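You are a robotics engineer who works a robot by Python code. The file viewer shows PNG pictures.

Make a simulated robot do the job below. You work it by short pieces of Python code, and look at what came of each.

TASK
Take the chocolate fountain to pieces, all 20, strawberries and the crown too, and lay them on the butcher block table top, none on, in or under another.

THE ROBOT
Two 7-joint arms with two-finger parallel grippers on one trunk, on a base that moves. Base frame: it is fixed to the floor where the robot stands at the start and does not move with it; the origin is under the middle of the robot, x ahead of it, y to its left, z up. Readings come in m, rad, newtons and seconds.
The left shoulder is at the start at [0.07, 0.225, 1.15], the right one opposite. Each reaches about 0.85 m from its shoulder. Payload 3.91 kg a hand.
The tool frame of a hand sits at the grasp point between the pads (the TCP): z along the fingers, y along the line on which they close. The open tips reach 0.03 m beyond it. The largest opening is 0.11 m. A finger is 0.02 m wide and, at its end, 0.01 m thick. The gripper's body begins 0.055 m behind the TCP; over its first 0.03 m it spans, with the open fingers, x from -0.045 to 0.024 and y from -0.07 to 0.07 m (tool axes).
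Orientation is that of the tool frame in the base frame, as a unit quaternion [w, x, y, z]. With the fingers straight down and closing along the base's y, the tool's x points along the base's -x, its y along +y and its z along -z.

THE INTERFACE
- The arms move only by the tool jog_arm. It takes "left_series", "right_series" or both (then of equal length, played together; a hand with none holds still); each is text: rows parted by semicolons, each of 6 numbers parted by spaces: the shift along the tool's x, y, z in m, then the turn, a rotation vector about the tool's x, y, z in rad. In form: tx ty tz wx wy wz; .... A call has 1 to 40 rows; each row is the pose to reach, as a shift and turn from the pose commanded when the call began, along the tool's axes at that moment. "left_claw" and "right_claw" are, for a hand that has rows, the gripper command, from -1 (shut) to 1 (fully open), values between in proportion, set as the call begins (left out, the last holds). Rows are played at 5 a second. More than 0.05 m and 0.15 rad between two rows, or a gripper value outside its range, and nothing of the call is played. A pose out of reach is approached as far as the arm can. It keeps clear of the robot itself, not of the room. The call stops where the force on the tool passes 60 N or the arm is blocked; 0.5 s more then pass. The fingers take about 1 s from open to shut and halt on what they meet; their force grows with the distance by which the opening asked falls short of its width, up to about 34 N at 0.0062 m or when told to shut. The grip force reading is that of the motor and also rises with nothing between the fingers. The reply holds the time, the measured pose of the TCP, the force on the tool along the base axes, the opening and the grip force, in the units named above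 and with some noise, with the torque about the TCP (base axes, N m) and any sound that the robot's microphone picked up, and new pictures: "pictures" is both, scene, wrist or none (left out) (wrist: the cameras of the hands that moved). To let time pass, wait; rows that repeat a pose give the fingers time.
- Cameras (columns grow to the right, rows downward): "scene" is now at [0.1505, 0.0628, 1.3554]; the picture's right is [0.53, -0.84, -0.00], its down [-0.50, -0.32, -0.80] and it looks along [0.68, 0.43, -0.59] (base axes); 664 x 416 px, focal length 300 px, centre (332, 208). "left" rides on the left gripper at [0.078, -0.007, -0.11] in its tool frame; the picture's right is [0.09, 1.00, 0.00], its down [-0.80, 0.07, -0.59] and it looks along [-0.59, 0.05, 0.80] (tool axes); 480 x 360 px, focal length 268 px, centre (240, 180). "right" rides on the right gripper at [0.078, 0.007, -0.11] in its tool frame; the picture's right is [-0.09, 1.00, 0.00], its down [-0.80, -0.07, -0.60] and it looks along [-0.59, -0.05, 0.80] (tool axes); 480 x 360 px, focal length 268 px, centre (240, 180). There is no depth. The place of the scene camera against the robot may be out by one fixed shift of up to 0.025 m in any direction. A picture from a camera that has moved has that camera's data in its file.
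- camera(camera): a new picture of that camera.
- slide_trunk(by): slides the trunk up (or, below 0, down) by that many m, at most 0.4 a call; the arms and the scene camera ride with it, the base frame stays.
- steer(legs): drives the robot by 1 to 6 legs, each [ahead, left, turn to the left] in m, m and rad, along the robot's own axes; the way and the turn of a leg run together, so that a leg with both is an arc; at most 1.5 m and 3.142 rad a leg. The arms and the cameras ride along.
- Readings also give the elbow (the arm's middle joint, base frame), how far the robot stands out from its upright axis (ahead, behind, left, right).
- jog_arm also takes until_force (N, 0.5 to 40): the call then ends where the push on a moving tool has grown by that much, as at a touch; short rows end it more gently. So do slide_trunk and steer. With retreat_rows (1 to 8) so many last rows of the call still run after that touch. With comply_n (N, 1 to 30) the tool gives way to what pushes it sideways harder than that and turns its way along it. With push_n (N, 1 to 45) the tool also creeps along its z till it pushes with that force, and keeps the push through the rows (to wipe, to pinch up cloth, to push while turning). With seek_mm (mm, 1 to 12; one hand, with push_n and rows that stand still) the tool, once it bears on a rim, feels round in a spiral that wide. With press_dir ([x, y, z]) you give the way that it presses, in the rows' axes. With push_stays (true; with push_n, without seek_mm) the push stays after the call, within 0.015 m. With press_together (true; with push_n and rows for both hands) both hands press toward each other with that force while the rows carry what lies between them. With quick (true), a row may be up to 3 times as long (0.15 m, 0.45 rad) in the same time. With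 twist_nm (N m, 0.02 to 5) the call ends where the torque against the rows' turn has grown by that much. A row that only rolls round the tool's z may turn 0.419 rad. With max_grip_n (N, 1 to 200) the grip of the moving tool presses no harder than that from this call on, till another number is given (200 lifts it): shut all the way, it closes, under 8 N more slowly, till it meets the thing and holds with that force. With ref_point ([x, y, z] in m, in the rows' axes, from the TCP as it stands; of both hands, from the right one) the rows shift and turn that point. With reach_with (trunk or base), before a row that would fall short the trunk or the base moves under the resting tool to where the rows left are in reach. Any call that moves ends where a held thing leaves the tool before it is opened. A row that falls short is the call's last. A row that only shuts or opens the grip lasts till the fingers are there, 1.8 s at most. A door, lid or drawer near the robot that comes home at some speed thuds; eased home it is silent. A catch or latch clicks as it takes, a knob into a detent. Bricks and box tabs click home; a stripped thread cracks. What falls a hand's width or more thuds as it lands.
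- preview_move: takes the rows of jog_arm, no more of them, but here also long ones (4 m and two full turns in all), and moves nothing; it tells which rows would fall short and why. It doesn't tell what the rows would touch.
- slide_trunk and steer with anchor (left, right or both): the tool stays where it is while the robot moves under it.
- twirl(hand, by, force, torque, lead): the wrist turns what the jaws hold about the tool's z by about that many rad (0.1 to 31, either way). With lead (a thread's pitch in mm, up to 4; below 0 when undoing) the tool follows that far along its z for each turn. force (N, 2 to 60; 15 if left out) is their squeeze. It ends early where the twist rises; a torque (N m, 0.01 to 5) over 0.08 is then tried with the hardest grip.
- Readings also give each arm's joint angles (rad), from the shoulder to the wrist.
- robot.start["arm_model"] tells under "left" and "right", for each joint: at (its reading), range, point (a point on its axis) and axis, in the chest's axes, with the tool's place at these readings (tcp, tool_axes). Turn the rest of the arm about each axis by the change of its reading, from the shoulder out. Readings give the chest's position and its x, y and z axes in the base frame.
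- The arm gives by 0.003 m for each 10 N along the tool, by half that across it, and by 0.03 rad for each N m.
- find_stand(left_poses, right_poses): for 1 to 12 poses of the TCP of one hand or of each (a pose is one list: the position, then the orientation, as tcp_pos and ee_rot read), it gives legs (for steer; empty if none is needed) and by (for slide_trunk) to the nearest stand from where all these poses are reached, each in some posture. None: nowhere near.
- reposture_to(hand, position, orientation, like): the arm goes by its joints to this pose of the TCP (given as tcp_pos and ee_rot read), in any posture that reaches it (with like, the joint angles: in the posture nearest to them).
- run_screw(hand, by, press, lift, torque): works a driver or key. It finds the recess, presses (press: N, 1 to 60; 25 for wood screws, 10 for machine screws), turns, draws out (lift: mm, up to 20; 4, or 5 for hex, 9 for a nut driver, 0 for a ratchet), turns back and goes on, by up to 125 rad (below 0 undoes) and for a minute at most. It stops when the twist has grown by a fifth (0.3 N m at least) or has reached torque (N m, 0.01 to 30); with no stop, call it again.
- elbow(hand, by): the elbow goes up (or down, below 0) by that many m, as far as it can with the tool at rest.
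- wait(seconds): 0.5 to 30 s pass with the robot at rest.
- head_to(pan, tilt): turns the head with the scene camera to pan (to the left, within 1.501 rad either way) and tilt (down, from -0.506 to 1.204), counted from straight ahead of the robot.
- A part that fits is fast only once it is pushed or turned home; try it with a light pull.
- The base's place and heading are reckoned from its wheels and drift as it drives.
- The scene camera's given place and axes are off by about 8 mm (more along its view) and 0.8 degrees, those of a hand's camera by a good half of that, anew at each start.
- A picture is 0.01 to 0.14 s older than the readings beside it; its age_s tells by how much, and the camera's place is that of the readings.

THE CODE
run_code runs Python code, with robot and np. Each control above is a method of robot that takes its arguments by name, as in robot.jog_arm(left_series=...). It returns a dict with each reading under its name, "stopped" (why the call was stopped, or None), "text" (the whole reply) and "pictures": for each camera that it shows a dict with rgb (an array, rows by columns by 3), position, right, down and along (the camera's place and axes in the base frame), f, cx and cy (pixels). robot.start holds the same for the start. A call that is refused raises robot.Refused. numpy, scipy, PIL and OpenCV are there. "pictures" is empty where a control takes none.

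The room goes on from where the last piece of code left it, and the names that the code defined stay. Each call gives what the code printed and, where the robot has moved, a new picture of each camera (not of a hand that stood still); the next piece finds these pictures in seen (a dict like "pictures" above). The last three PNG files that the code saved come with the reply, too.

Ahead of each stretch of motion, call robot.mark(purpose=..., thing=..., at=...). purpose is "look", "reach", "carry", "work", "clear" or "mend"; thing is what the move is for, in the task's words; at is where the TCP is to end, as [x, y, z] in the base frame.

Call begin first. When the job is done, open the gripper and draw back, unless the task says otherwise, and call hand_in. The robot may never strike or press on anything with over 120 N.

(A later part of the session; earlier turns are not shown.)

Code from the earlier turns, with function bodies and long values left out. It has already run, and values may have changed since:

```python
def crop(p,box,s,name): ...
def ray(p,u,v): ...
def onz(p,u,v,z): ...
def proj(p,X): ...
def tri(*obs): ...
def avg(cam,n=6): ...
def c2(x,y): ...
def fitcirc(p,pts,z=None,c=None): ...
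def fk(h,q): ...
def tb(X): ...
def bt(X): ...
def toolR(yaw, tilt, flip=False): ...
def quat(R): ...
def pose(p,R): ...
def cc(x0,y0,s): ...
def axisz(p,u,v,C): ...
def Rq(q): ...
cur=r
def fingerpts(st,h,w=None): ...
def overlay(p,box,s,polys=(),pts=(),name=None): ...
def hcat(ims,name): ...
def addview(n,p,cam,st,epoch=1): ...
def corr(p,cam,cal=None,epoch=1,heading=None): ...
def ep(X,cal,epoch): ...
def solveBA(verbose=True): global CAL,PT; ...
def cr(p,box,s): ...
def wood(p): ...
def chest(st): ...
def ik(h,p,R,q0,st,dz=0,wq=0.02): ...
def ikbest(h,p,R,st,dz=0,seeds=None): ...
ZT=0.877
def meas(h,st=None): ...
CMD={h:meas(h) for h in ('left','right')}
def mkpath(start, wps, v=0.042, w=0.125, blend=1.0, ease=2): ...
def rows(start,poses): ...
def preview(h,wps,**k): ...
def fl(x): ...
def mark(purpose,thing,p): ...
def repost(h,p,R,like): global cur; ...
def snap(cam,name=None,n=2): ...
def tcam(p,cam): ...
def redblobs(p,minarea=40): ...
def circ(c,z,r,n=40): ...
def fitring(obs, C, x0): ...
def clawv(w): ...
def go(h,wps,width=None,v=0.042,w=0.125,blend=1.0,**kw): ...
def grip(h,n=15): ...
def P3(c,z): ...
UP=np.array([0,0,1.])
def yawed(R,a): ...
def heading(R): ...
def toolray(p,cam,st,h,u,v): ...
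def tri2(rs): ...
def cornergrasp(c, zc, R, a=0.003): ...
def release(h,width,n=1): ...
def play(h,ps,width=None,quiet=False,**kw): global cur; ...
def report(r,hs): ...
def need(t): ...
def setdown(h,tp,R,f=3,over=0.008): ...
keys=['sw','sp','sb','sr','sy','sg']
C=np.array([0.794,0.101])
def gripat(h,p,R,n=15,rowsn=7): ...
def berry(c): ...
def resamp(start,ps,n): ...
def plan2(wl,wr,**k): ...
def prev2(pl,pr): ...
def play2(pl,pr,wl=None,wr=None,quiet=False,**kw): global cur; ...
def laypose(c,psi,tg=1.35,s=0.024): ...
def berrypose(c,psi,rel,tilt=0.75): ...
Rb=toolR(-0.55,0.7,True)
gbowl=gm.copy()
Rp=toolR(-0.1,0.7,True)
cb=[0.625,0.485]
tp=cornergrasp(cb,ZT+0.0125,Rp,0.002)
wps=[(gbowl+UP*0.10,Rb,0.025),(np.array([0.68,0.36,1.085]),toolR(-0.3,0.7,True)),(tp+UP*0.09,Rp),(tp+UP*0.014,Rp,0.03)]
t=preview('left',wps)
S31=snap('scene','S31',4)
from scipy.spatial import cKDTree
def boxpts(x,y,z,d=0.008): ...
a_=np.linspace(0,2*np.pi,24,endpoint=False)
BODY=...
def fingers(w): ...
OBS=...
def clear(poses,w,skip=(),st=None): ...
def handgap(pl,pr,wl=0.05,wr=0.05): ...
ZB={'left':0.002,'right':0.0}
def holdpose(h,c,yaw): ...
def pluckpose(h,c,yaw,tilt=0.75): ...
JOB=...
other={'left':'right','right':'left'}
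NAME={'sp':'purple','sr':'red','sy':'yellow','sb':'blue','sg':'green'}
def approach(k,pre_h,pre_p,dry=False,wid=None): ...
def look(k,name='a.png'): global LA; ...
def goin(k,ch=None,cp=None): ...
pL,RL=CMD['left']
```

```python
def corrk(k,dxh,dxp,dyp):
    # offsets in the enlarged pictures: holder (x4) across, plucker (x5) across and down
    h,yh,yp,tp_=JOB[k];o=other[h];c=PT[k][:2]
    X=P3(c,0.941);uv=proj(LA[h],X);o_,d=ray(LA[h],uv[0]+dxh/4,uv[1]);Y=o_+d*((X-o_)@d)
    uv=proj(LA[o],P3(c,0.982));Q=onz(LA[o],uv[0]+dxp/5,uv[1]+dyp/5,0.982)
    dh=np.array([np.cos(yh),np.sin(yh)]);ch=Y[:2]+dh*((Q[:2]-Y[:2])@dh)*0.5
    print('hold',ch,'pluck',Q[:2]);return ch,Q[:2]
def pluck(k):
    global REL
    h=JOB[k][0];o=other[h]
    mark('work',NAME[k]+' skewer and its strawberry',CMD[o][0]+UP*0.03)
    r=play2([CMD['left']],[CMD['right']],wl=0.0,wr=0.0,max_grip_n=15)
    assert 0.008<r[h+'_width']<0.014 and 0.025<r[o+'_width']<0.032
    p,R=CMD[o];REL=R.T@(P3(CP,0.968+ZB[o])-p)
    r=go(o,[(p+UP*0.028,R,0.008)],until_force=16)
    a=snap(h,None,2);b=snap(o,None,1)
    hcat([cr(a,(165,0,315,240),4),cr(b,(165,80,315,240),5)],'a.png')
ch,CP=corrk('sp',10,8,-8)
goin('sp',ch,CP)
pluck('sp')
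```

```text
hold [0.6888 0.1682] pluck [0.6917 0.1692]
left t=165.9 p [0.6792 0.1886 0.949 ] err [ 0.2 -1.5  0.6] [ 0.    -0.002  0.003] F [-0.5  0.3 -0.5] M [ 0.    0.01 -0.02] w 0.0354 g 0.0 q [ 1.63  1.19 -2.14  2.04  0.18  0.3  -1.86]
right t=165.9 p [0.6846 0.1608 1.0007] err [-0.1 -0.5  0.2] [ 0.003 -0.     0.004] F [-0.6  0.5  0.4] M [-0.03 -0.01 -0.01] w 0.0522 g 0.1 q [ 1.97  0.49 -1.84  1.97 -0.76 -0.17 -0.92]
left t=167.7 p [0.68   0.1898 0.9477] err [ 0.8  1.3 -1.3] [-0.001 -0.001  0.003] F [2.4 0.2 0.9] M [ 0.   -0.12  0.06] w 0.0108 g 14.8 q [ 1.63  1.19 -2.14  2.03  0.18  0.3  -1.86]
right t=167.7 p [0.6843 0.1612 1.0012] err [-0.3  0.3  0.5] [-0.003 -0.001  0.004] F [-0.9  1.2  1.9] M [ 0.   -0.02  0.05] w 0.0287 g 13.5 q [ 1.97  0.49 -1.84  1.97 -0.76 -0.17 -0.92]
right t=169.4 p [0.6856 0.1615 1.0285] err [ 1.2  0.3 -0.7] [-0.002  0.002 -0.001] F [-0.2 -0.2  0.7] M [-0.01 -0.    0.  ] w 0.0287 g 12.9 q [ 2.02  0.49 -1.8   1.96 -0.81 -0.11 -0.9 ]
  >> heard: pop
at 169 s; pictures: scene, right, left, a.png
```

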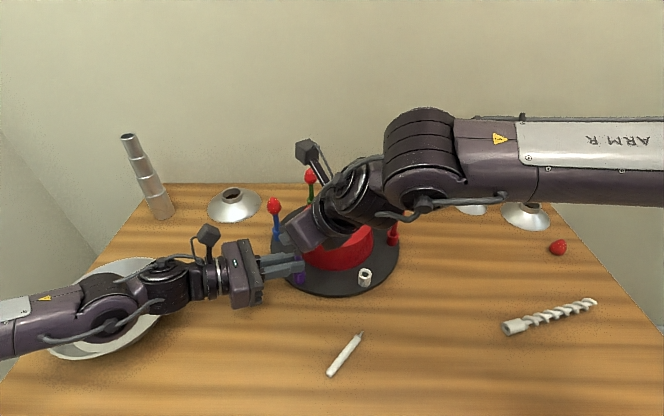

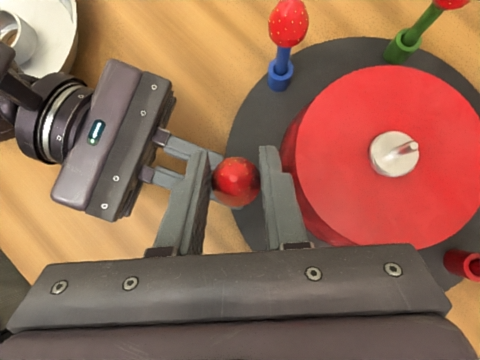

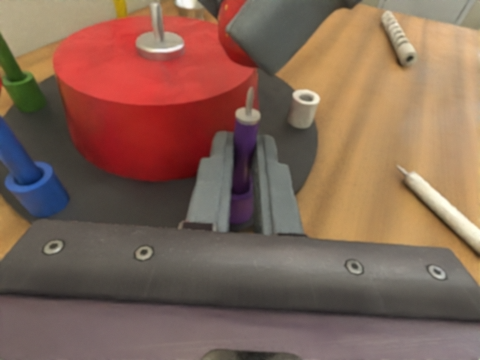

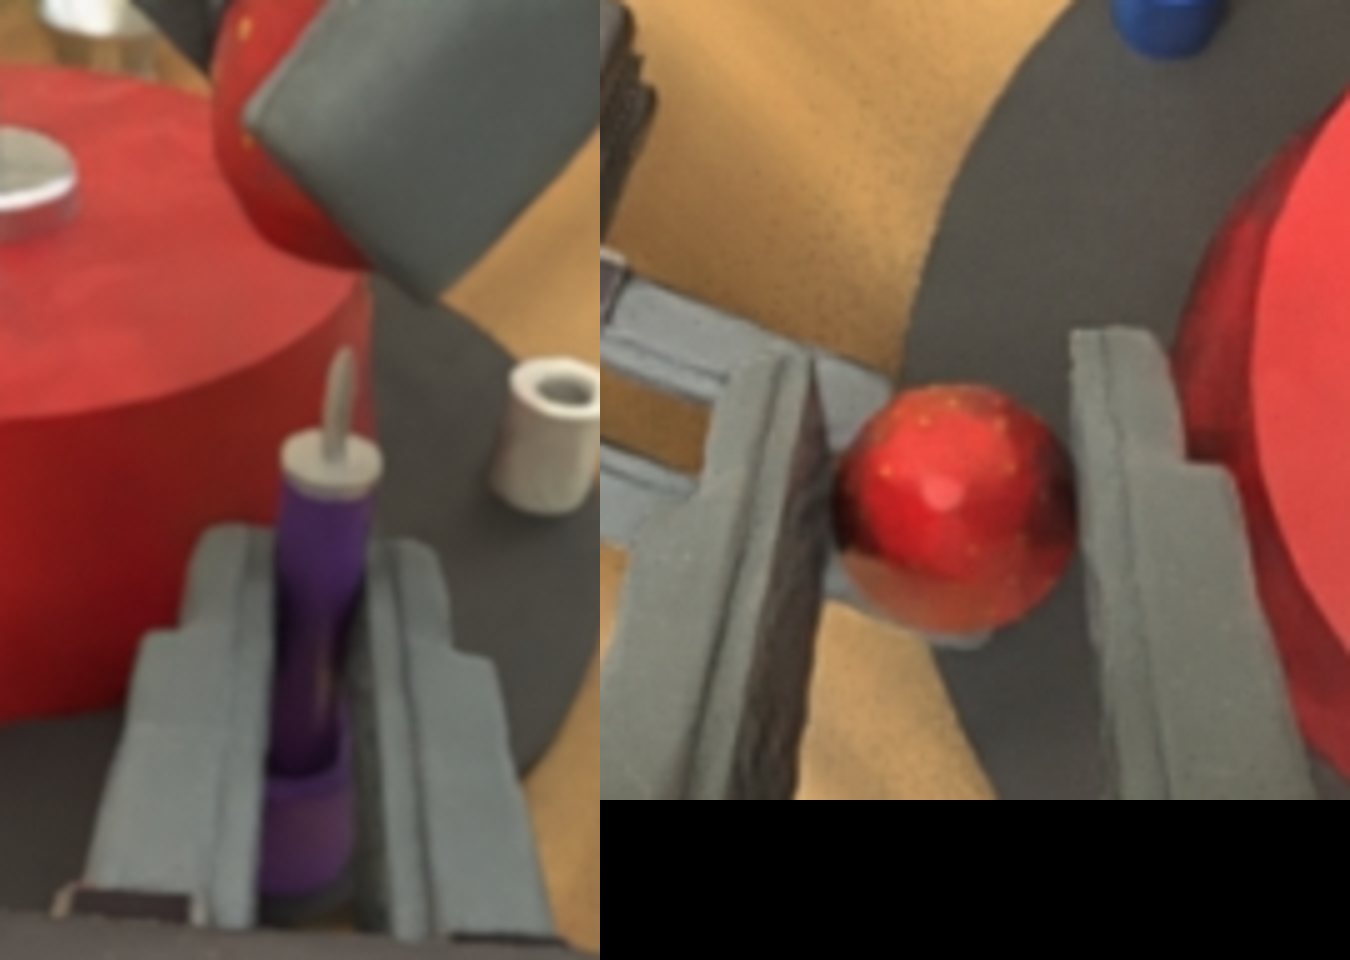

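```python
def carry(k,cs,psi_s,cb,psi_b,mid_h,mid_p,dry=False):
    h,yh,yp,tp_=JOB[k];o=other[h]
    OBS.pop(k,None)
    ts,Rs_=laypose(cs,psi_s);ts=ts+UP*(ZB[h]+0.001)
    tb_,Rb_=berrypose(cb,psi_b,REL,tp_);tb_=tb_+UP*ZB[o]
    ph,Rh=CMD[h];pp,Rp_=CMD[o];dp=np.array([np.cos(yp),np.sin(yp),0])
    W_={h:[(ph+UP*0.055,Rh,0.016)]+mid_h+[(ts+UP*0.06,Rs_),(ts+UP*0.007,Rs_,0.03)],
        o:[(pp+UP*0.06-dp*0.03,Rp_,0.035)]+mid_p+[(tb_+UP*0.08,Rb_),(tb_+UP*0.008,Rb_,0.03)]}
    pl,pr=plan2(W_['left'],W_['right']);P_={'left':pl,'right':pr}
    # the skewer's ends along the way
    tip=Rh.T@(P3(PT[k],0.983)-ph);foot=Rh.T@(P3(PT[k],0.889)-ph)
    PTS=np.vstack([BODY,fingers(0.029),REL[None]])
    gap=min(np.linalg.norm(PTS@b[1].T+b[0]-(a[0]+a[1]@tip),axis=1).min() for a,b in zip(P_[h],P_[o]))
    ft=np.array([a[0]+a[1]@foot for a in P_[h]]);lat=np.linalg.norm(ft[:,:2]-PT[k][:2],axis=1)
    print(len(pl),'hold',clear(P_[h],0.012),'pluck',clear(P_[o],0.029),'gap',handgap(pl,pr,0.03,0.03),'spike gap',round(gap,3),'foot',[(round(l*1000,1),round(z,3)) for l,z in zip(lat[:7].tolist(),ft[:7,2].tolist())])
    t=prev2(pl,pr);print(t)
    if dry: return
    need(t)
    mark('carry',NAME[k]+' skewer and its strawberry',ts)
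    play2(pl,pr)
    mark('carry',NAME[k]+' skewer',ts);a=setdown(h,ts,Rs_,f=2.5)
    mark('carry','strawberry',tb_);b=setdown(o,tb_,Rb_,f=2.5)
    print(a,ts,b,tb_)
    assert a and b
    assert abs(CMD[h][0][2]-ts[2])<0.005 and abs(CMD[o][0][2]-tb_[2])<0.005
    w={h:0.034,o:0.05}
    mark('clear',NAME[k]+' skewer and its strawberry',CMD[h][0]+UP*0.06)
    play2([CMD['left']],[CMD['right']],wl=w['left'],wr=w['right'],quiet=True)
    OBS['berry_'+k]=(np.array(cb),.015,.916)
args=('sp',[0.545,0.17],-0.7,[0.77,-0.295],0.0,[(np.array([0.61,0.19,1.02]),toolR(-0.95,0.7,True))],[(np.array([0.68,-0.08,1.10]),toolR(0.5,0.75,True))])
carry(*args,dry=True)
```

```text
21 hold {'cupsp': (0.017, 0)} pluck {} gap (0.044, 0) spike gap 0.015 foot [(0.0, 0.893), (0.0, 0.906), (0.0, 0.921), (0.9, 0.935), (8.8, 0.943), (24.2, 0.945), (41.0, 0.947)]
every row is in reach
at 169 s; pictures: scene
```

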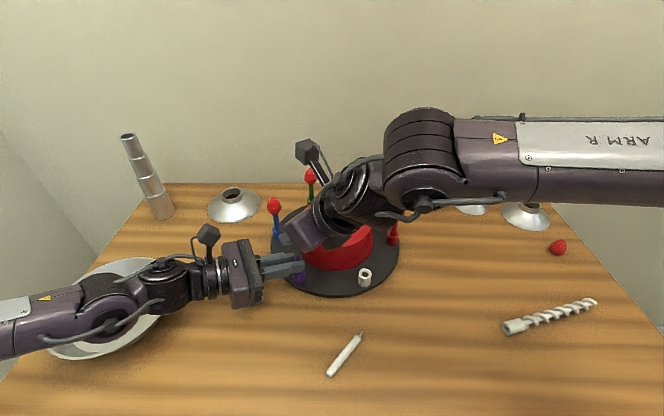

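```python
carry(*args)
```

```text
21 hold {'cupsp': (0.017, 0)} pluck {} gap (0.044, 0) spike gap 0.015 foot [(0.0, 0.893), (0.0, 0.906), (0.0, 0.921), (0.9, 0.935), (8.8, 0.943), (24.2, 0.945), (41.0, 0.947)]
every row is in reach
left t=174.7 p [0.5478 0.167  0.9195] err [-1.2  0.4  0. ] [ 0.006  0.    -0.007] F [-0.5  0.1 -0.8] M [ 0.04 -0.01 -0.01] w 0.0107 g 14.1 q [ 2.13  0.27 -2.07  1.98 -1.21  0.54 -0.67]
right t=174.7 p [ 0.7574 -0.294   0.9172] err [-1.8  0.7 -1. ] [ 0.004 -0.001 -0.002] F [-0.4  0.3 -0.1] M [ 0.01 -0.02  0.02] w 0.0287 g 13.0 q [ 1.89  1.4  -2.05  1.87 -0.7  -0.31 -1.22]
left t=176.1 p [0.5481 0.1667 0.9112] err [-0.9  0.1  6.7] [-0.     0.005 -0.006] F [-0.1 -0.   0.5] M [ 0.    0.   -0.03] w 0.0107 g 14.4 q [ 2.11  0.27 -2.08  1.98 -1.2   0.52 -0.67]
  >> stopped in row 4 (left hand): the force on the tool changed by as much as was asked; the commanded pose now lies on the row's line, as far along as the tool got
right t=177.2 p [ 0.7576 -0.295   0.9137] err [-1.6 -0.3 11.5] [ 0.005  0.001 -0.002] F [-0.1  0.4  0.6] M [-0.05 -0.03  0.02] w 0.0286 g 12.6 q [ 1.88  1.4  -2.05  1.86 -0.68 -0.31 -1.23]
  >> stopped in row 3 (right hand): the force on the tool changed by as much as was asked; the commanded pose now lies on the row's line, as far along as the tool got
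True [0.549  0.1666 0.9125] True [ 0.7592 -0.2947  0.9102]
at 178 s; pictures: scene, right, left
```

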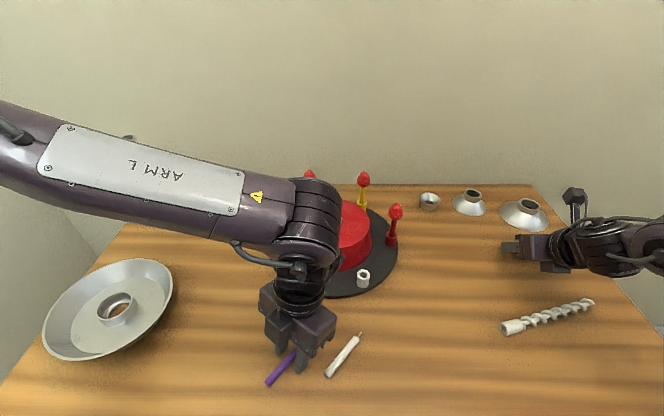

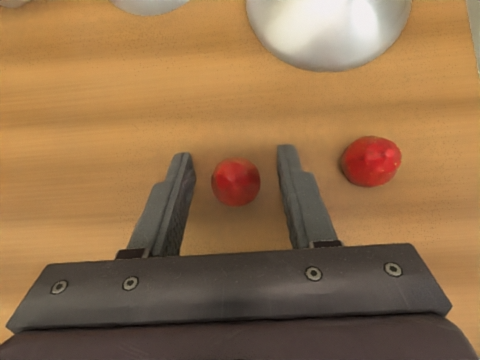

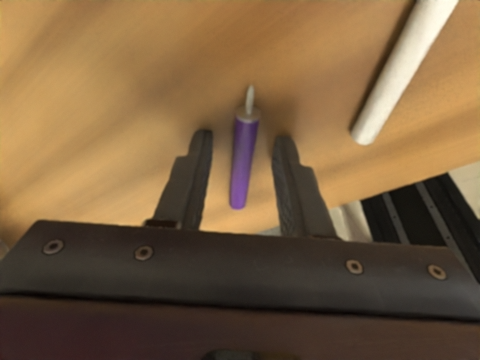

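```python
_sd=setdown
def setdown(h,tp,R,f=3.5,over=0.008): return _sd(h,tp,R,f=max(f,3.3),over=over)
def offberry(h): 
    p,R=CMD[h];return (p-R[:,2]*0.025+UP*0.035,R,0.025)
def offskewer(h):
    p,R=CMD[h];return (p+UP*0.05,R,0.025)
approach('sr',[offberry('right'),(np.array([0.735,-0.20,1.01]),toolR(0.6,1.1,True))],[offskewer('left'),(np.array([0.63,0.12,1.06]),toolR(-0.75,0.3,True))])
```

```text
17 hold {'berry_w': (0.029, 0), 'berry_sp': (0.01, 1)} pluck {} gap (0.039, 16)
every row is in reach
left t=181.8 p [0.7627 0.0027 1.0289] err [-0.8  0.5  0.8] [0.003 0.005 0.002] F [-0.9  0.2 -0.1] M [-0.    0.02  0.02] w 0.0339 g 0.1 q [ 2.06  0.27 -1.96  1.63 -0.66  0.02 -0.89]
right t=181.8 p [ 0.766  -0.0679  0.9526] err [-0.4  1.3 -1.9] [-0.003  0.002 -0.001] F [0.6 0.2 0.1] M [-0.03 -0.02 -0.04] w 0.0501 g 0.0 q [ 1.6   1.12 -2.07  1.67  0.18  0.58 -1.76]
at 182 s; pictures: scene, right, left, a.png
```

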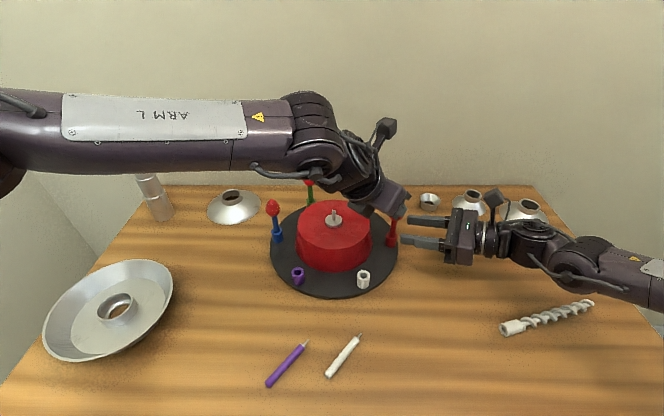

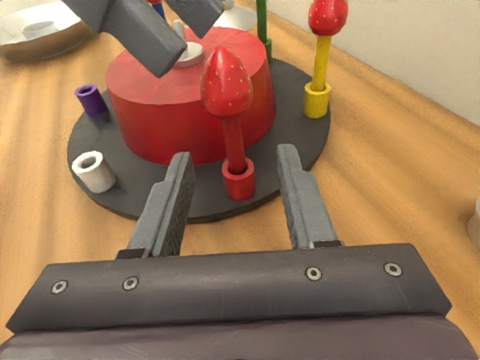

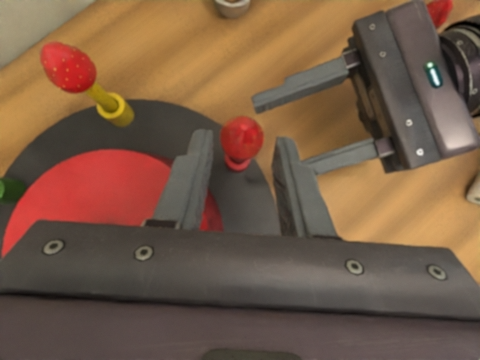

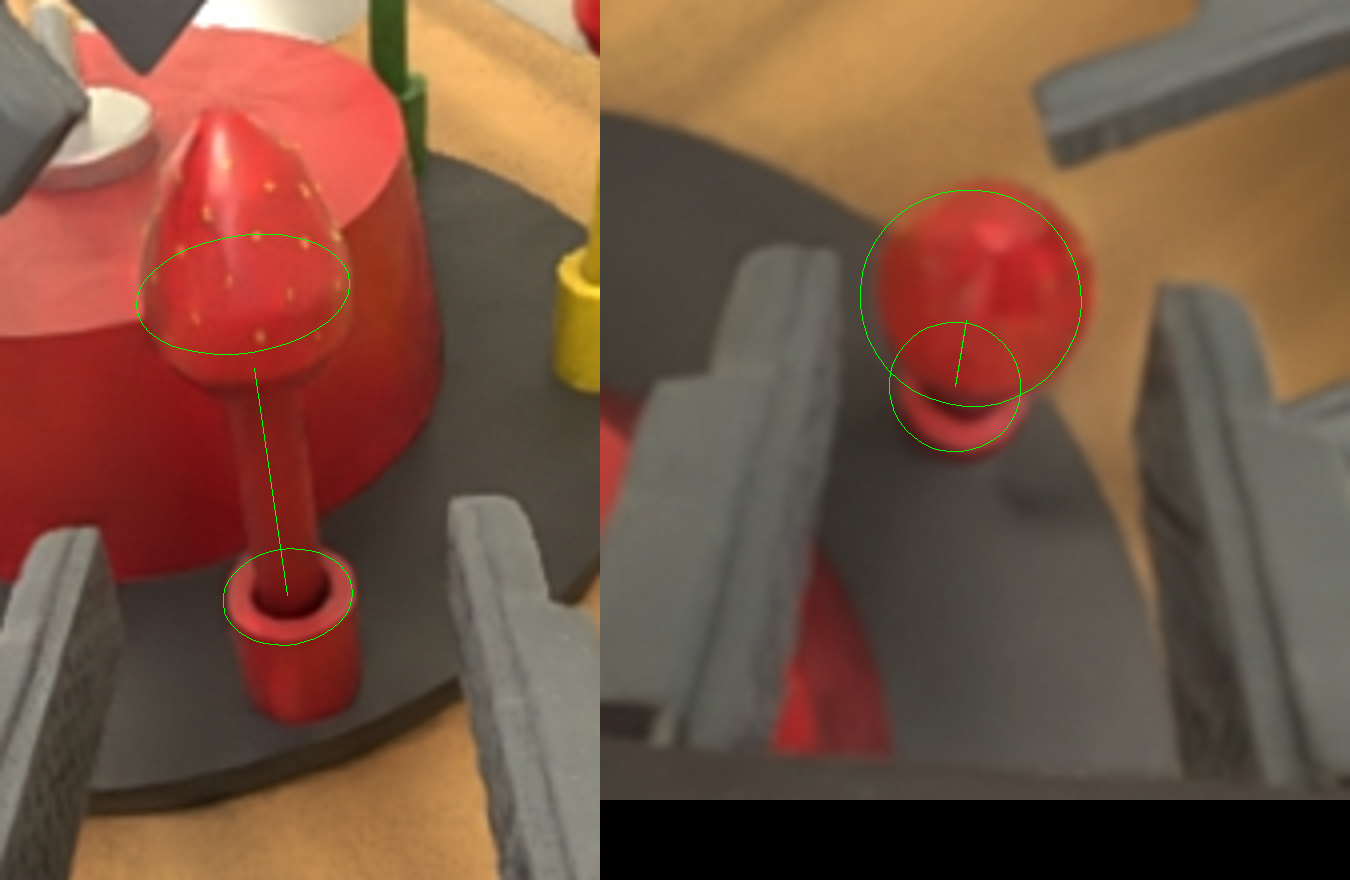

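```python
def goin(k,ch=None,cp=None):
    h,yh,yp,tp_=JOB[k];o=other[h]
    gh,Rh=holdpose(h,PT[k][:2] if ch is None else ch,yh);gp,Rp_=pluckpose(o,PT[k][:2] if cp is None else cp,yp,tp_)
    W_={h:[(gh,Rh,0.014)],o:[(gp,Rp_,0.016 if cur[o+'_width']>0.045 else 0.009)]};w={h:0.036,o:0.052}
    pl,pr=plan2(W_['left'],W_['right'])
    play2(pl,pr,wl=w['left'],wr=w['right'])
ch,CP=corrk('sr',3,14,-9)
goin('sr',ch,CP)
pluck('sr')
args=('sr',[0.545,-0.05],0.7,[0.785,0.455],0.15,[(np.array([0.68,-0.08,1.02]),toolR(0.95,0.8,True))],[(np.array([0.715,0.14,1.10]),toolR(-0.5,0.75,True)),(np.array([0.74,0.34,1.08]),toolR(-0.1,0.75,True))])
OBS_=dict(OBS);carry(*args,dry=True)
```

```text
hold [ 0.7873 -0.0237] pluck [ 0.787  -0.0247]
left t=184.1 p [ 0.7798 -0.0156  1.0021] err [ 0.   1.6 -0.4] [ 0.001 -0.     0.005] F [-0.   0.2  0. ] M [-0.    0.04  0.01] w 0.0517 g 0.1 q [ 1.99  0.2  -1.98  1.52 -0.62  0.   -0.92]
right t=184.1 p [ 0.7787 -0.0454  0.9462] err [ 1.2  0.  -0.2] [-0.004 -0.006  0.002] F [-0.2  0.5  0. ] M [-0.01  0.02  0.02] w 0.0359 g 0.0 q [ 1.57  1.05 -2.05  1.63  0.2   0.55 -1.76]
left t=185.9 p [ 0.7802 -0.0178  1.0022] err [ 0.4 -2.2  0.1] [-0.003 -0.006 -0.002] F [-0.4  0.1  2. ] M [ 0.   -0.07  0.03] w 0.0288 g 13.6 q [ 1.99  0.2  -1.98  1.52 -0.62 -0.01 -0.92]
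right t=185.9 p [ 0.7776 -0.0445  0.9456] err [-1.1  0.9 -0.6] [0.007 0.011 0.009] F [-2.4  1.9 -0.5] M [0.02 0.1  0.05] w 0.0108 g 14.8 q [ 1.56  1.04 -2.04  1.62  0.2   0.56 -1.74]
left t=187.7 p [ 0.7817 -0.0171  1.0302] err [1.5 0.6 0. ] [-0.002  0.001 -0.001] F [-0.4 -0.2 -0.3] M [-0.04  0.02 -0.01] w 0.0288 g 13.1 q [ 2.03  0.2  -1.95  1.52 -0.66  0.04 -0.92]
  >> heard: pop
21 hold {'cupsr': (0.014, 0)} pluck {'bowl': (0.01, 20)} gap (0.048, 0) spike gap 0.018 foot [(0.0, 0.893), (0.0, 0.906), (0.0, 0.921), (1.5, 0.935), (14.0, 0.944), (38.3, 0.947), (64.6, 0.949)]
every row is in reach
at 188 s; pictures: scene, right, left, a.png
```

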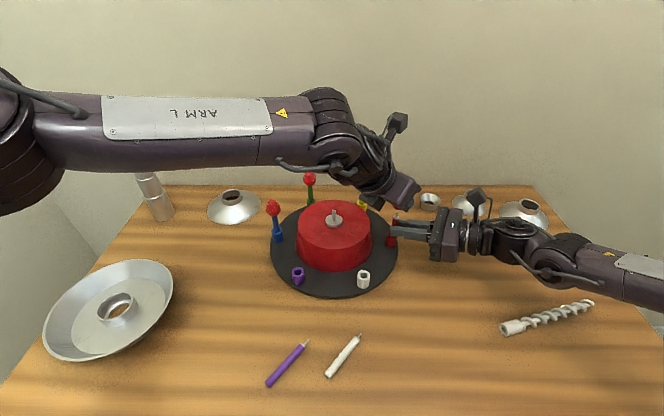

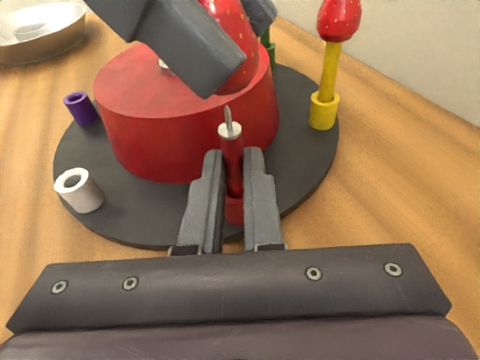

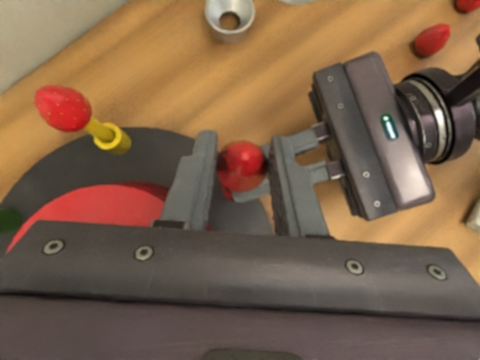

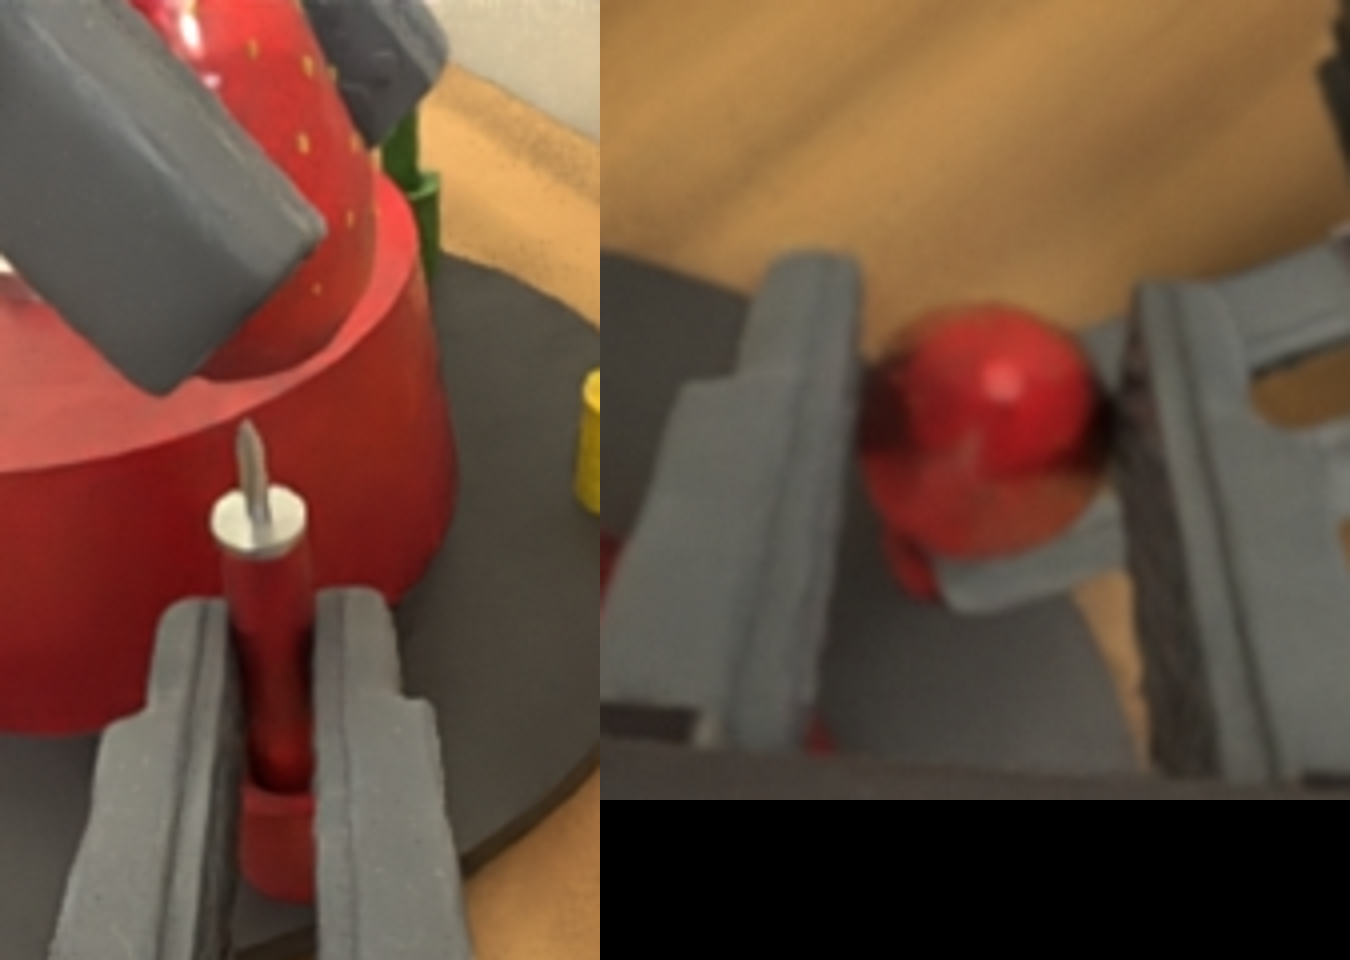

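```python
OBS['t1']=([.925,.36],.068,.885);OBS['t1m']=([.925,.36],.045,.90);OBS['t1c']=([.925,.36],.027,.92)
fut=[holdpose('left',PT['sb'][:2],-1.15),holdpose('left',PT['sg'][:2],-1.3)]
fut+=[(p-R[:,2]*0.028,R) for p,R in fut]
for cb in ([0.82,0.45],[0.81,0.43],[0.80,0.40],[0.81,0.53],[0.66,0.31],[0.72,0.30],[0.63,0.27],[0.80,0.57]):
    for psi in (-0.6,-0.3,0.0):
        P_=berrypose(cb,psi,REL);c1=clear([P_],0.05)
        OBS['cand']=(np.array(cb),.015,.916);c2=clear(fut,0.05).get('cand');del OBS['cand']
        q=ik('left',*P_,np.array([2,1.3,-2,1.8,-.8,0,-1.3]),cur)
        print(cb,psi,c1,c2,round(q[3],2))
```

```text
[0.82, 0.45] -0.6 {'bowl': (0.013, 0)} None 0.79
[0.82, 0.45] -0.3 {'bowl': (0.012, 0)} None 0.81
[0.82, 0.45] 0.0 {'bowl': (0.011, 0)} None 0.74
[0.81, 0.43] -0.6 {'bowl': (0.007, 0)} None 0.8
[0.81, 0.43] -0.3 {'bowl': (0.009, 0)} None 0.81
[0.81, 0.43] 0.0 {'bowl': (0.007, 0)} None 0.73
[0.8, 0.4] -0.6 {'bowl': (0.009, 0)} None 0.81
[0.8, 0.4] -0.3 {'bowl': (0.009, 0)} None 0.75
[0.8, 0.4] 0.0 {'bowl': (0.011, 0)} None 0.69
[0.81, 0.53] -0.6 {'bowl': (0.015, 0)} None 0.75
[0.81, 0.53] -0.3 {'bowl': (0.009, 0)} None 0.81
[0.81, 0.53] 0.0 {'bowl': (0.006, 0)} None 0.79
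[0.66, 0.31] -0.6 {'bowl': (0.014, 0)} None 0.26
[0.66, 0.31] -0.3 {'bowl': (0.015, 0)} None 0.18
[0.66, 0.31] 0.0 {'bowl': (0.019, 0)} None 0.17
[0.72, 0.3] -0.6 {'bowl': (0.024, 0)} (0.005, 0) 0.46
[0.72, 0.3] -0.3 {'bowl': (0.02, 0)} (0.005, 0) 0.38
[0.72, 0.3] 0.0 {'bowl': (0.025, 0)} (0.005, 0) 0.38
[0.63, 0.27] -0.6 {'bowl': (0.027, 0)} None 0.14
[0.63, 0.27] -0.3 {} None 0.08
[0.63, 0.27] 0.0 {} None 0.1
[0.8, 0.57] -0.6 {'bowl': (0.015, 0)} None 0.73
[0.8, 0.57] -0.3 {'bowl': (0.015, 0)} None 0.8
[0.8, 0.57] 0.0 {'bowl': (0.01, 0)} None 0.8
at 188 s; pictures: none, as the robot has not moved
```

```python
args=('sr',[0.545,-0.05],0.7,[0.838,0.452],-0.25,[(np.array([0.68,-0.08,1.02]),toolR(0.95,0.8,True))],[(np.array([0.725,0.14,1.10]),toolR(-0.6,0.75,True)),(np.array([0.77,0.34,1.08]),toolR(-0.4,0.75,True))])
print(clear([berrypose([0.838,0.452],-0.25,REL)],0.05))
carry(*args)
```

```text
{'t1': (0.028, 0), 'column': (0.026, 0), 'bowl': (0.025, 0)}
21 hold {'cupsr': (0.014, 0)} pluck {} gap (0.048, 0) spike gap 0.018 foot [(0.0, 0.893), (0.0, 0.906), (0.0, 0.921), (1.5, 0.935), (14.0, 0.944), (38.3, 0.947), (64.6, 0.949)]
every row is in reach
left t=192.9 p [0.8292 0.4542 0.9192] err [ 0.4 -0.2 -0.1] [ 0.001 -0.001 -0.003] F [-0.2  0.3 -0.4] M [-0.02 -0.01 -0.04] w 0.0288 g 13.2 q [ 1.87  1.13 -2.1   1.58 -0.57 -0.03 -1.37]
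right t=192.9 p [ 0.5496 -0.0466  0.9157] err [ 0.6 -0.  -1.8] [-0.008 -0.008 -0.007] F [-0.   0.2  0.1] M [ 0.   -0.02 -0.04] w 0.0107 g 13.9 q [ 2.19  0.48 -2.18  2.1  -1.21  0.47 -0.78]
right t=194.1 p [ 0.55   -0.047   0.9114] err [ 1.  -0.4  8.9] [-0.008 -0.006 -0.007] F [0.3 0.6 0.2] M [0. 0. 0.] w 0.0107 g 13.6 q [ 2.17  0.47 -2.19  2.1  -1.21  0.46 -0.78]
  >> stopped in row 3 (right hand): the force on the tool changed by as much as was asked; the commanded pose now lies on the row's line, as far along as the tool got
left t=195.3 p [0.8304 0.4554 0.9142] err [ 1.6  1.  10.9] [ 0.001 -0.001 -0.003] F [0.4 0.7 0.1] M [ 0.   -0.02  0.01] w 0.0287 g 12.9 q [ 1.85  1.13 -2.1   1.57 -0.56 -0.03 -1.37]
  >> stopped in row 3 (left hand): the force on the tool changed by as much as was asked; the commanded pose now lies on the row's line, as far along as the tool got
True [ 0.549  -0.0466  0.9105] True [0.8288 0.4544 0.9113]
at 196 s; pictures: scene, right, left
```

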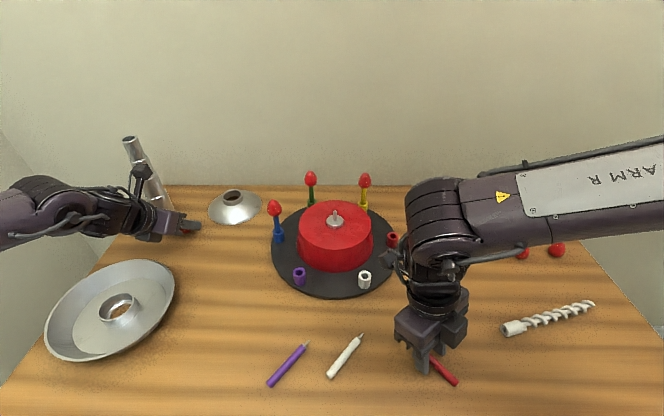

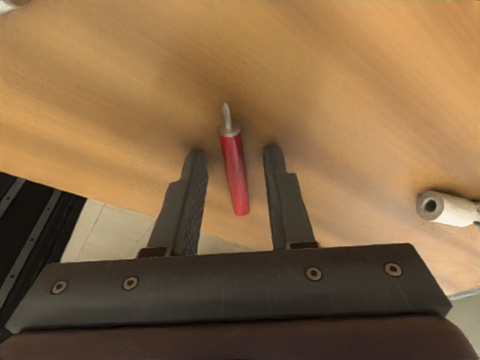

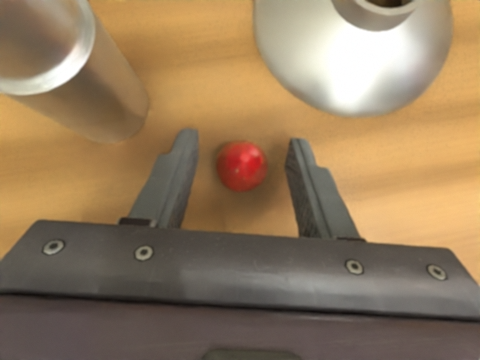

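```python
a_h=[offberry('left'),(np.array([0.775,0.39,1.00]),toolR(-0.6,1.05,True))];a_p=[offskewer('right'),(np.array([0.64,0.06,1.06]),toolR(0.75,0.35,True))]
approach('sb',a_h,a_p,dry=True)
```

```text
15 hold {'column': (0.026, 0), 'berry_sr': (0.01, 1)} pluck {} gap (0.035, 14)
every row is in reach
at 196 s; pictures: scene
```

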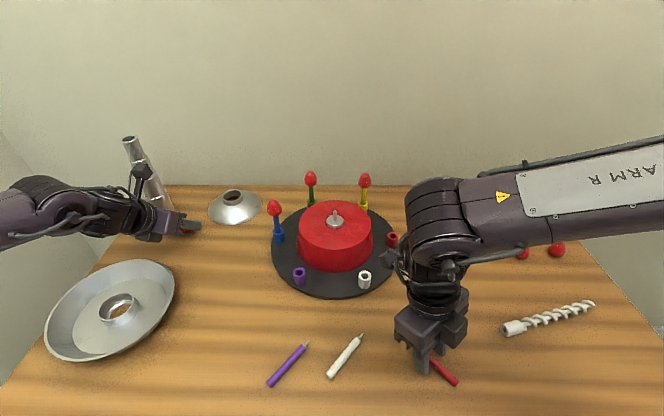

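```python
approach('sb',a_h,a_p)
```

```text
15 hold {'column': (0.026, 0), 'berry_sr': (0.01, 1)} pluck {} gap (0.035, 14)
every row is in reach
left t=199.7 p [0.7789 0.27   0.9557] err [ 0.3 -0.6 -0.8] [-0.002  0.     0.   ] F [1.3 0.3 0.3] M [-0.03 -0.03  0.  ] w 0.0495 g 0.0 q [ 1.57  1.09 -2.03  1.6   0.18  0.62 -1.76]
right t=199.7 p [0.7726 0.1998 1.0289] err [-3.   0.5  2.8] [ 0.003 -0.006  0.003] F [-0.1 -0.9 -0.5] M [-0.05 -0.01  0.  ] w 0.0338 g 0.1 q [ 2.04  0.25 -1.96  1.58 -0.65  0.01 -0.91]
at 200 s; pictures: scene, right, left, a.png
```

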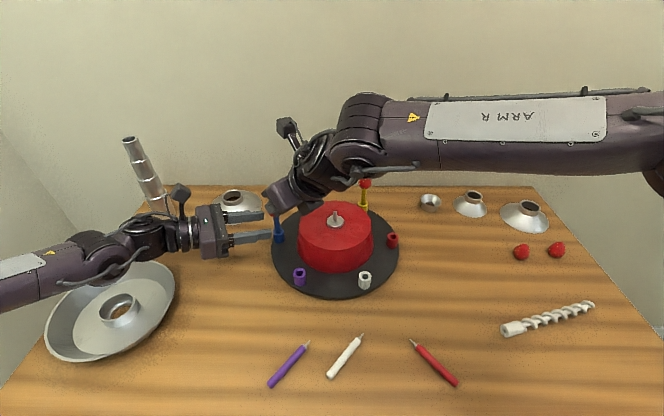

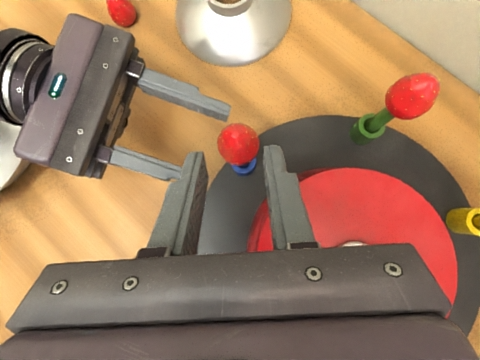

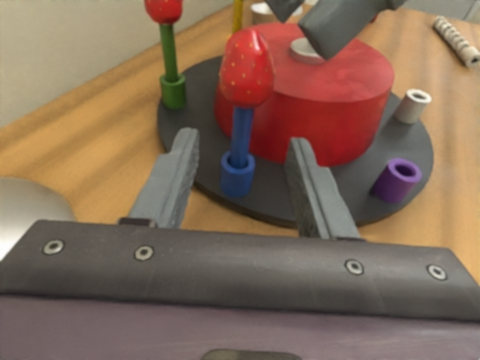

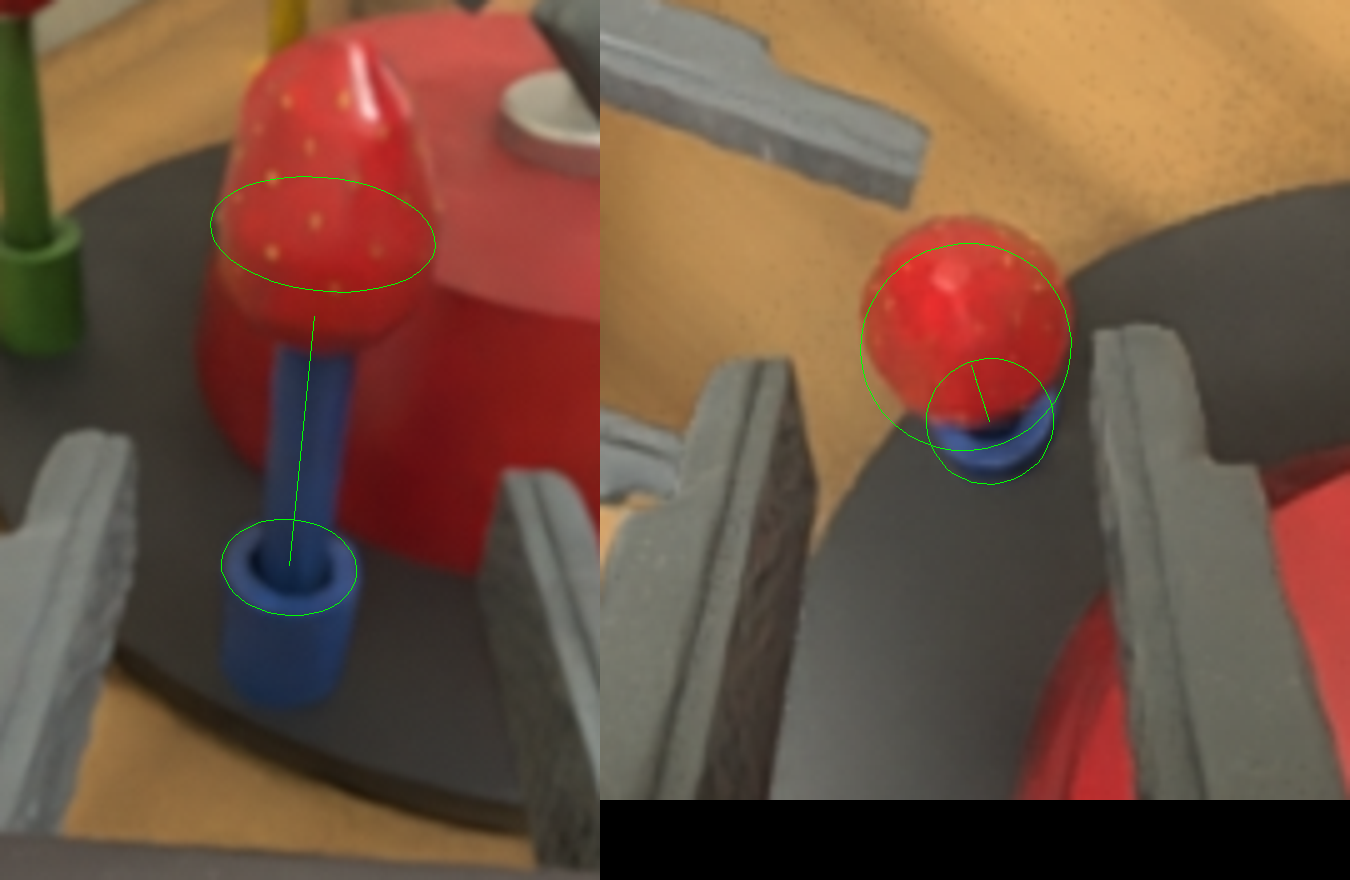

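```python
ch,CP=corrk('sb',3,1,-24)
goin('sb',ch,CP)
pluck('sb')
OBS['auger1']=([.60,-.21],.03,.897);OBS['auger2']=([.617,-.27],.03,.897);OBS['auger3']=([.634,-.34],.03,.897)
fut=[holdpose('right',PT['sy'][:2],1.3)];fut+=[(p-R[:,2]*0.028,R) for p,R in fut]
for cb in ([0.77,-0.215],[0.77,-0.135],[0.70,-0.135],[0.69,-0.10],[0.70,-0.2]):
    for psi in (0.1,0.4):
        P_=berrypose(cb,psi,REL);c1=clear([P_],0.05)
        OBS['cand']=(np.array(cb),.015,.916);c2=clear(fut,0.05).get('cand');del OBS['cand']
        q=ik('right',*P_,np.array([2,1.3,-2,1.8,-.8,0,-1.3]),cur)
        print(cb,psi,c1,c2,round(q[3],2))
```

```text
hold [0.7989 0.2241] pluck [0.8022 0.2261]
left t=201.8 p [0.7888 0.2473 0.9474] err [-0.3  1.4 -1. ] [ 0.    -0.003 -0.002] F [-0.8 -0.8  0.3] M [-0.01 -0.02 -0.01] w 0.0355 g 0.1 q [ 1.56  1.02 -2.05  1.57  0.22  0.58 -1.73]
right t=201.8 p [0.795  0.2175 1.0005] err [ 0.1 -1.1 -0. ] [0.001 0.005 0.003] F [-0.1  0.2  0.1] M [ 0.   -0.01  0.01] w 0.052 g 0.0 q [ 1.96  0.16 -1.99  1.44 -0.62  0.03 -0.95]
left t=203.8 p [0.7901 0.2477 0.9468] err [ 1.3  0.4 -0.6] [0.002 0.004 0.005] F [ 3.4 -0.2  0.4] M [ 0.13 -0.03 -0.01] w 0.0108 g 15.0 q [ 1.56  1.02 -2.05  1.57  0.22  0.58 -1.73]
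right t=203.8 p [0.7953 0.2179 1.0002] err [ 0.3  0.4 -0.3] [ 0.004  0.002 -0.006] F [-1.6  1.5 -0.1] M [0.06 0.02 0.02] w 0.0289 g 12.5 q [ 1.96  0.16 -1.98  1.44 -0.62  0.02 -0.94]
right t=205.5 p [0.7969 0.2175 1.0283] err [ 1.6 -0.4  0.1] [-0.002 -0.    -0.001] F [ 0.3 -0.3 -1.1] M [ 0.01 -0.    0.02] w 0.0289 g 12.2 q [ 2.02  0.16 -1.98  1.44 -0.64  0.08 -0.92]
  >> heard: pop
[0.77, -0.215] 0.1 {'berry_sp': (0.027, 0)} None 0.59
[0.77, -0.215] 0.4 {'berry_sp': (0.021, 0)} None 0.67
[0.77, -0.135] 0.1 {} None 0.54
[0.77, -0.135] 0.4 {} None 0.59
[0.7, -0.135] 0.1 {'auger1': (0.028, 0)} None 0.29
[0.7, -0.135] 0.4 {'auger1': (0.022, 0)} None 0.33
[0.69, -0.1] 0.1 {} None 0.26
[0.69, -0.1] 0.4 {} None 0.28
[0.7, -0.2] 0.1 {'auger1': (0.02, 0), 'auger2': (0.022, 0)} None 0.32
[0.7, -0.2] 0.4 {'auger1': (0.02, 0), 'auger2': (0.02, 0)} None 0.4
at 205 s; pictures: scene, right, left, a.png
```

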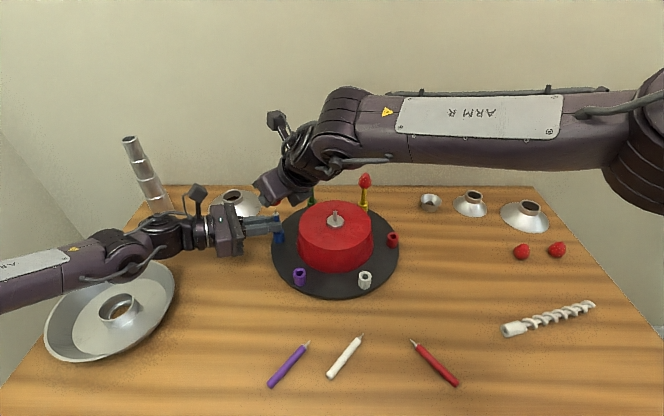

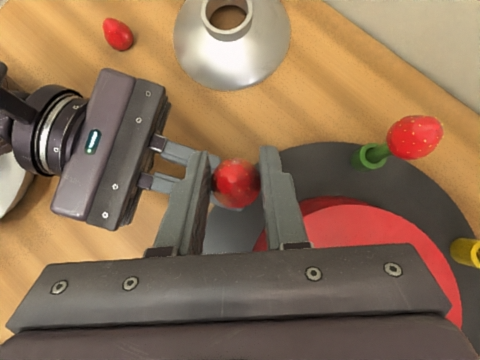

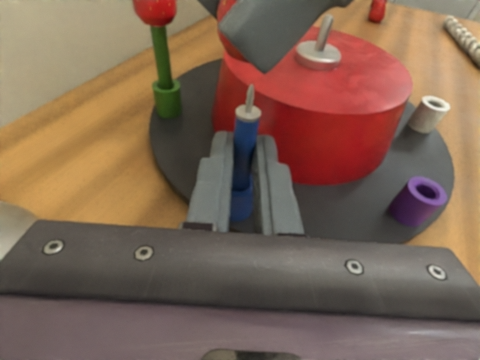

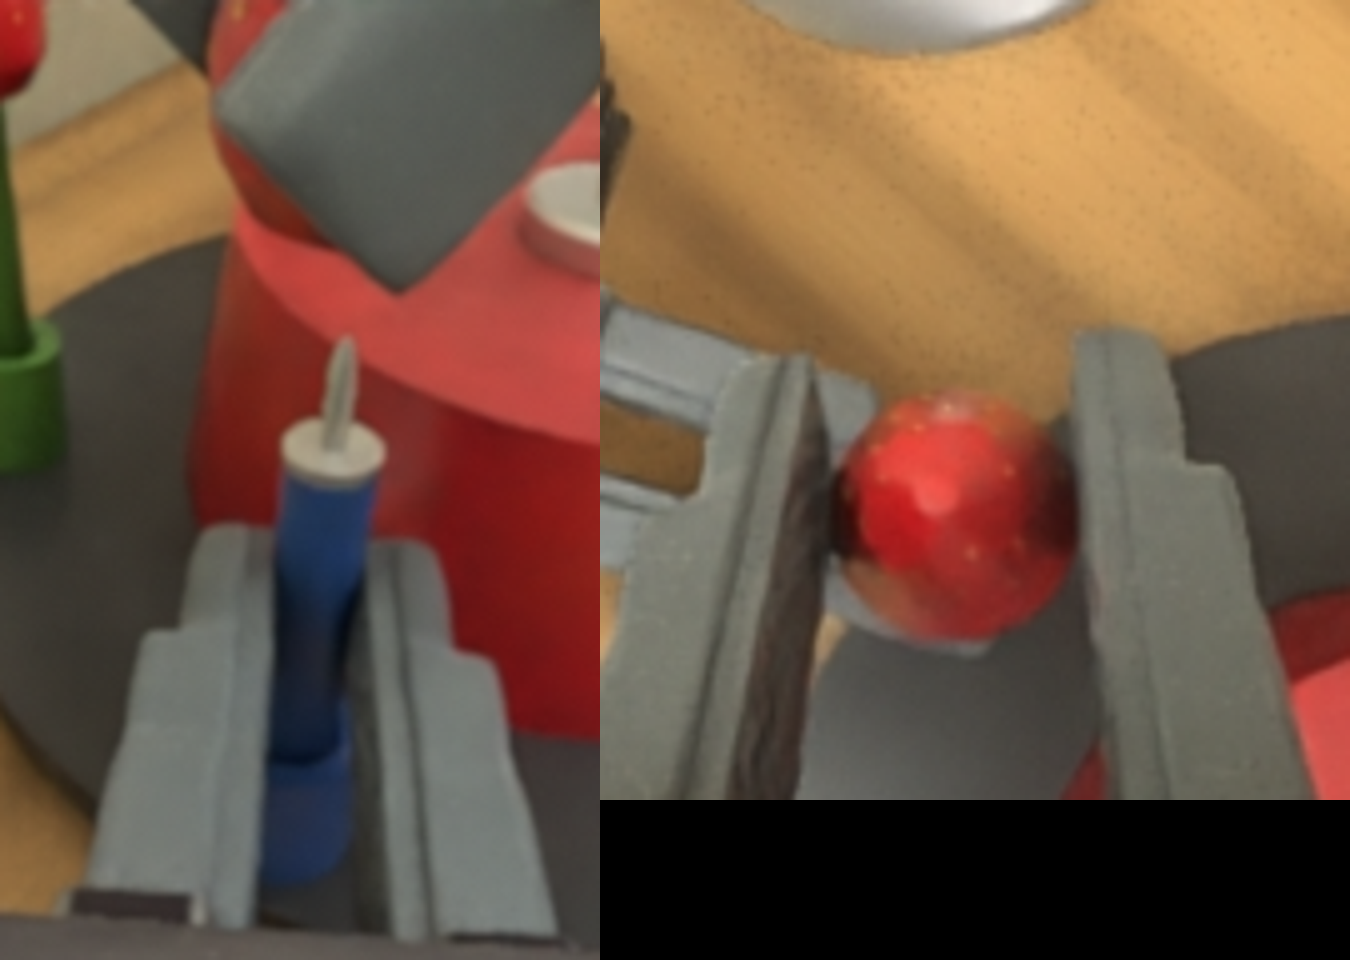

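```python
args=('sb',[0.545,0.26],-0.7,[0.77,-0.215],0.1,[(np.array([0.68,0.27,1.02]),toolR(-0.95,0.8,True))],[(np.array([0.73,0.03,1.10]),toolR(0.5,0.75,True))])
carry(*args)
a_h=[offskewer('left'),(np.array([0.70,0.29,1.03]),toolR(-1.0,0.7,True))];a_p=[offberry('right'),(np.array([0.78,-0.06,1.07]),toolR(0.35,0.78,True))]
approach('sg',a_h,a_p,dry=True)
```

```text
21 hold {'cupsb': (0.016, 0)} pluck {} gap (0.045, 0) spike gap 0.016 foot [(0.0, 0.893), (0.0, 0.906), (0.0, 0.921), (1.5, 0.935), (14.5, 0.944), (40.1, 0.946), (67.8, 0.948)]
every row is in reach
left t=210.7 p [0.5488 0.2568 0.9203] err [-0.2  0.2  0.8] [-0.001  0.    -0.004] F [ 0.1 -0.6 -0.1] M [0.01 0.   0.  ] w 0.0108 g 15.1 q [ 2.2   0.52 -2.21  2.12 -1.22  0.46 -0.84]
right t=210.7 p [ 0.7591 -0.2167  0.9188] err [-0.3 -0.1  1.6] [ 0.001 -0.001  0.001] F [ 0.4  0.2 -0.4] M [ 0.03  0.01 -0.05] w 0.0289 g 12.5 q [ 1.89  1.27 -2.08  1.94 -0.67 -0.36 -1.14]
left t=212.0 p [0.548  0.2565 0.911 ] err [-1.  -0.1  6.5] [ 0.001 -0.001 -0.005] F [-0.3 -0.3  1.6] M [-0.02  0.01 -0.01] w 0.0108 g 14.8 q [ 2.18  0.52 -2.22  2.11 -1.21  0.44 -0.84]
  >> stopped in row 4 (left hand): the force on the tool changed by as much as was asked; the commanded pose now lies on the row's line, as far along as the tool got
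right t=213.3 p [ 0.7595 -0.2161  0.9106] err [0.1 0.4 9.4] [ 0.001 -0.001  0.001] F [-1.  -0.4  0.3] M [-0.04  0.01 -0.07] w 0.0289 g 12.7 q [ 1.87  1.26 -2.09  1.94 -0.65 -0.37 -1.15]
  >> stopped in row 4 (right hand): the force on the tool changed by as much as was asked; the commanded pose now lies on the row's line, as far along as the tool got
True [0.549  0.2566 0.9125] True [ 0.7594 -0.2166  0.9092]
20 hold {'housing': (0.023, 19), 'cupsb': (0.026, 19), 'cupsg': (0.027, 19)} pluck {'berry_sp': (0.027, 0), 'berry_sb': (0.009, 2)} gap (0.034, 19)
every row is in reach
at 214 s; pictures: scene, right, left
```

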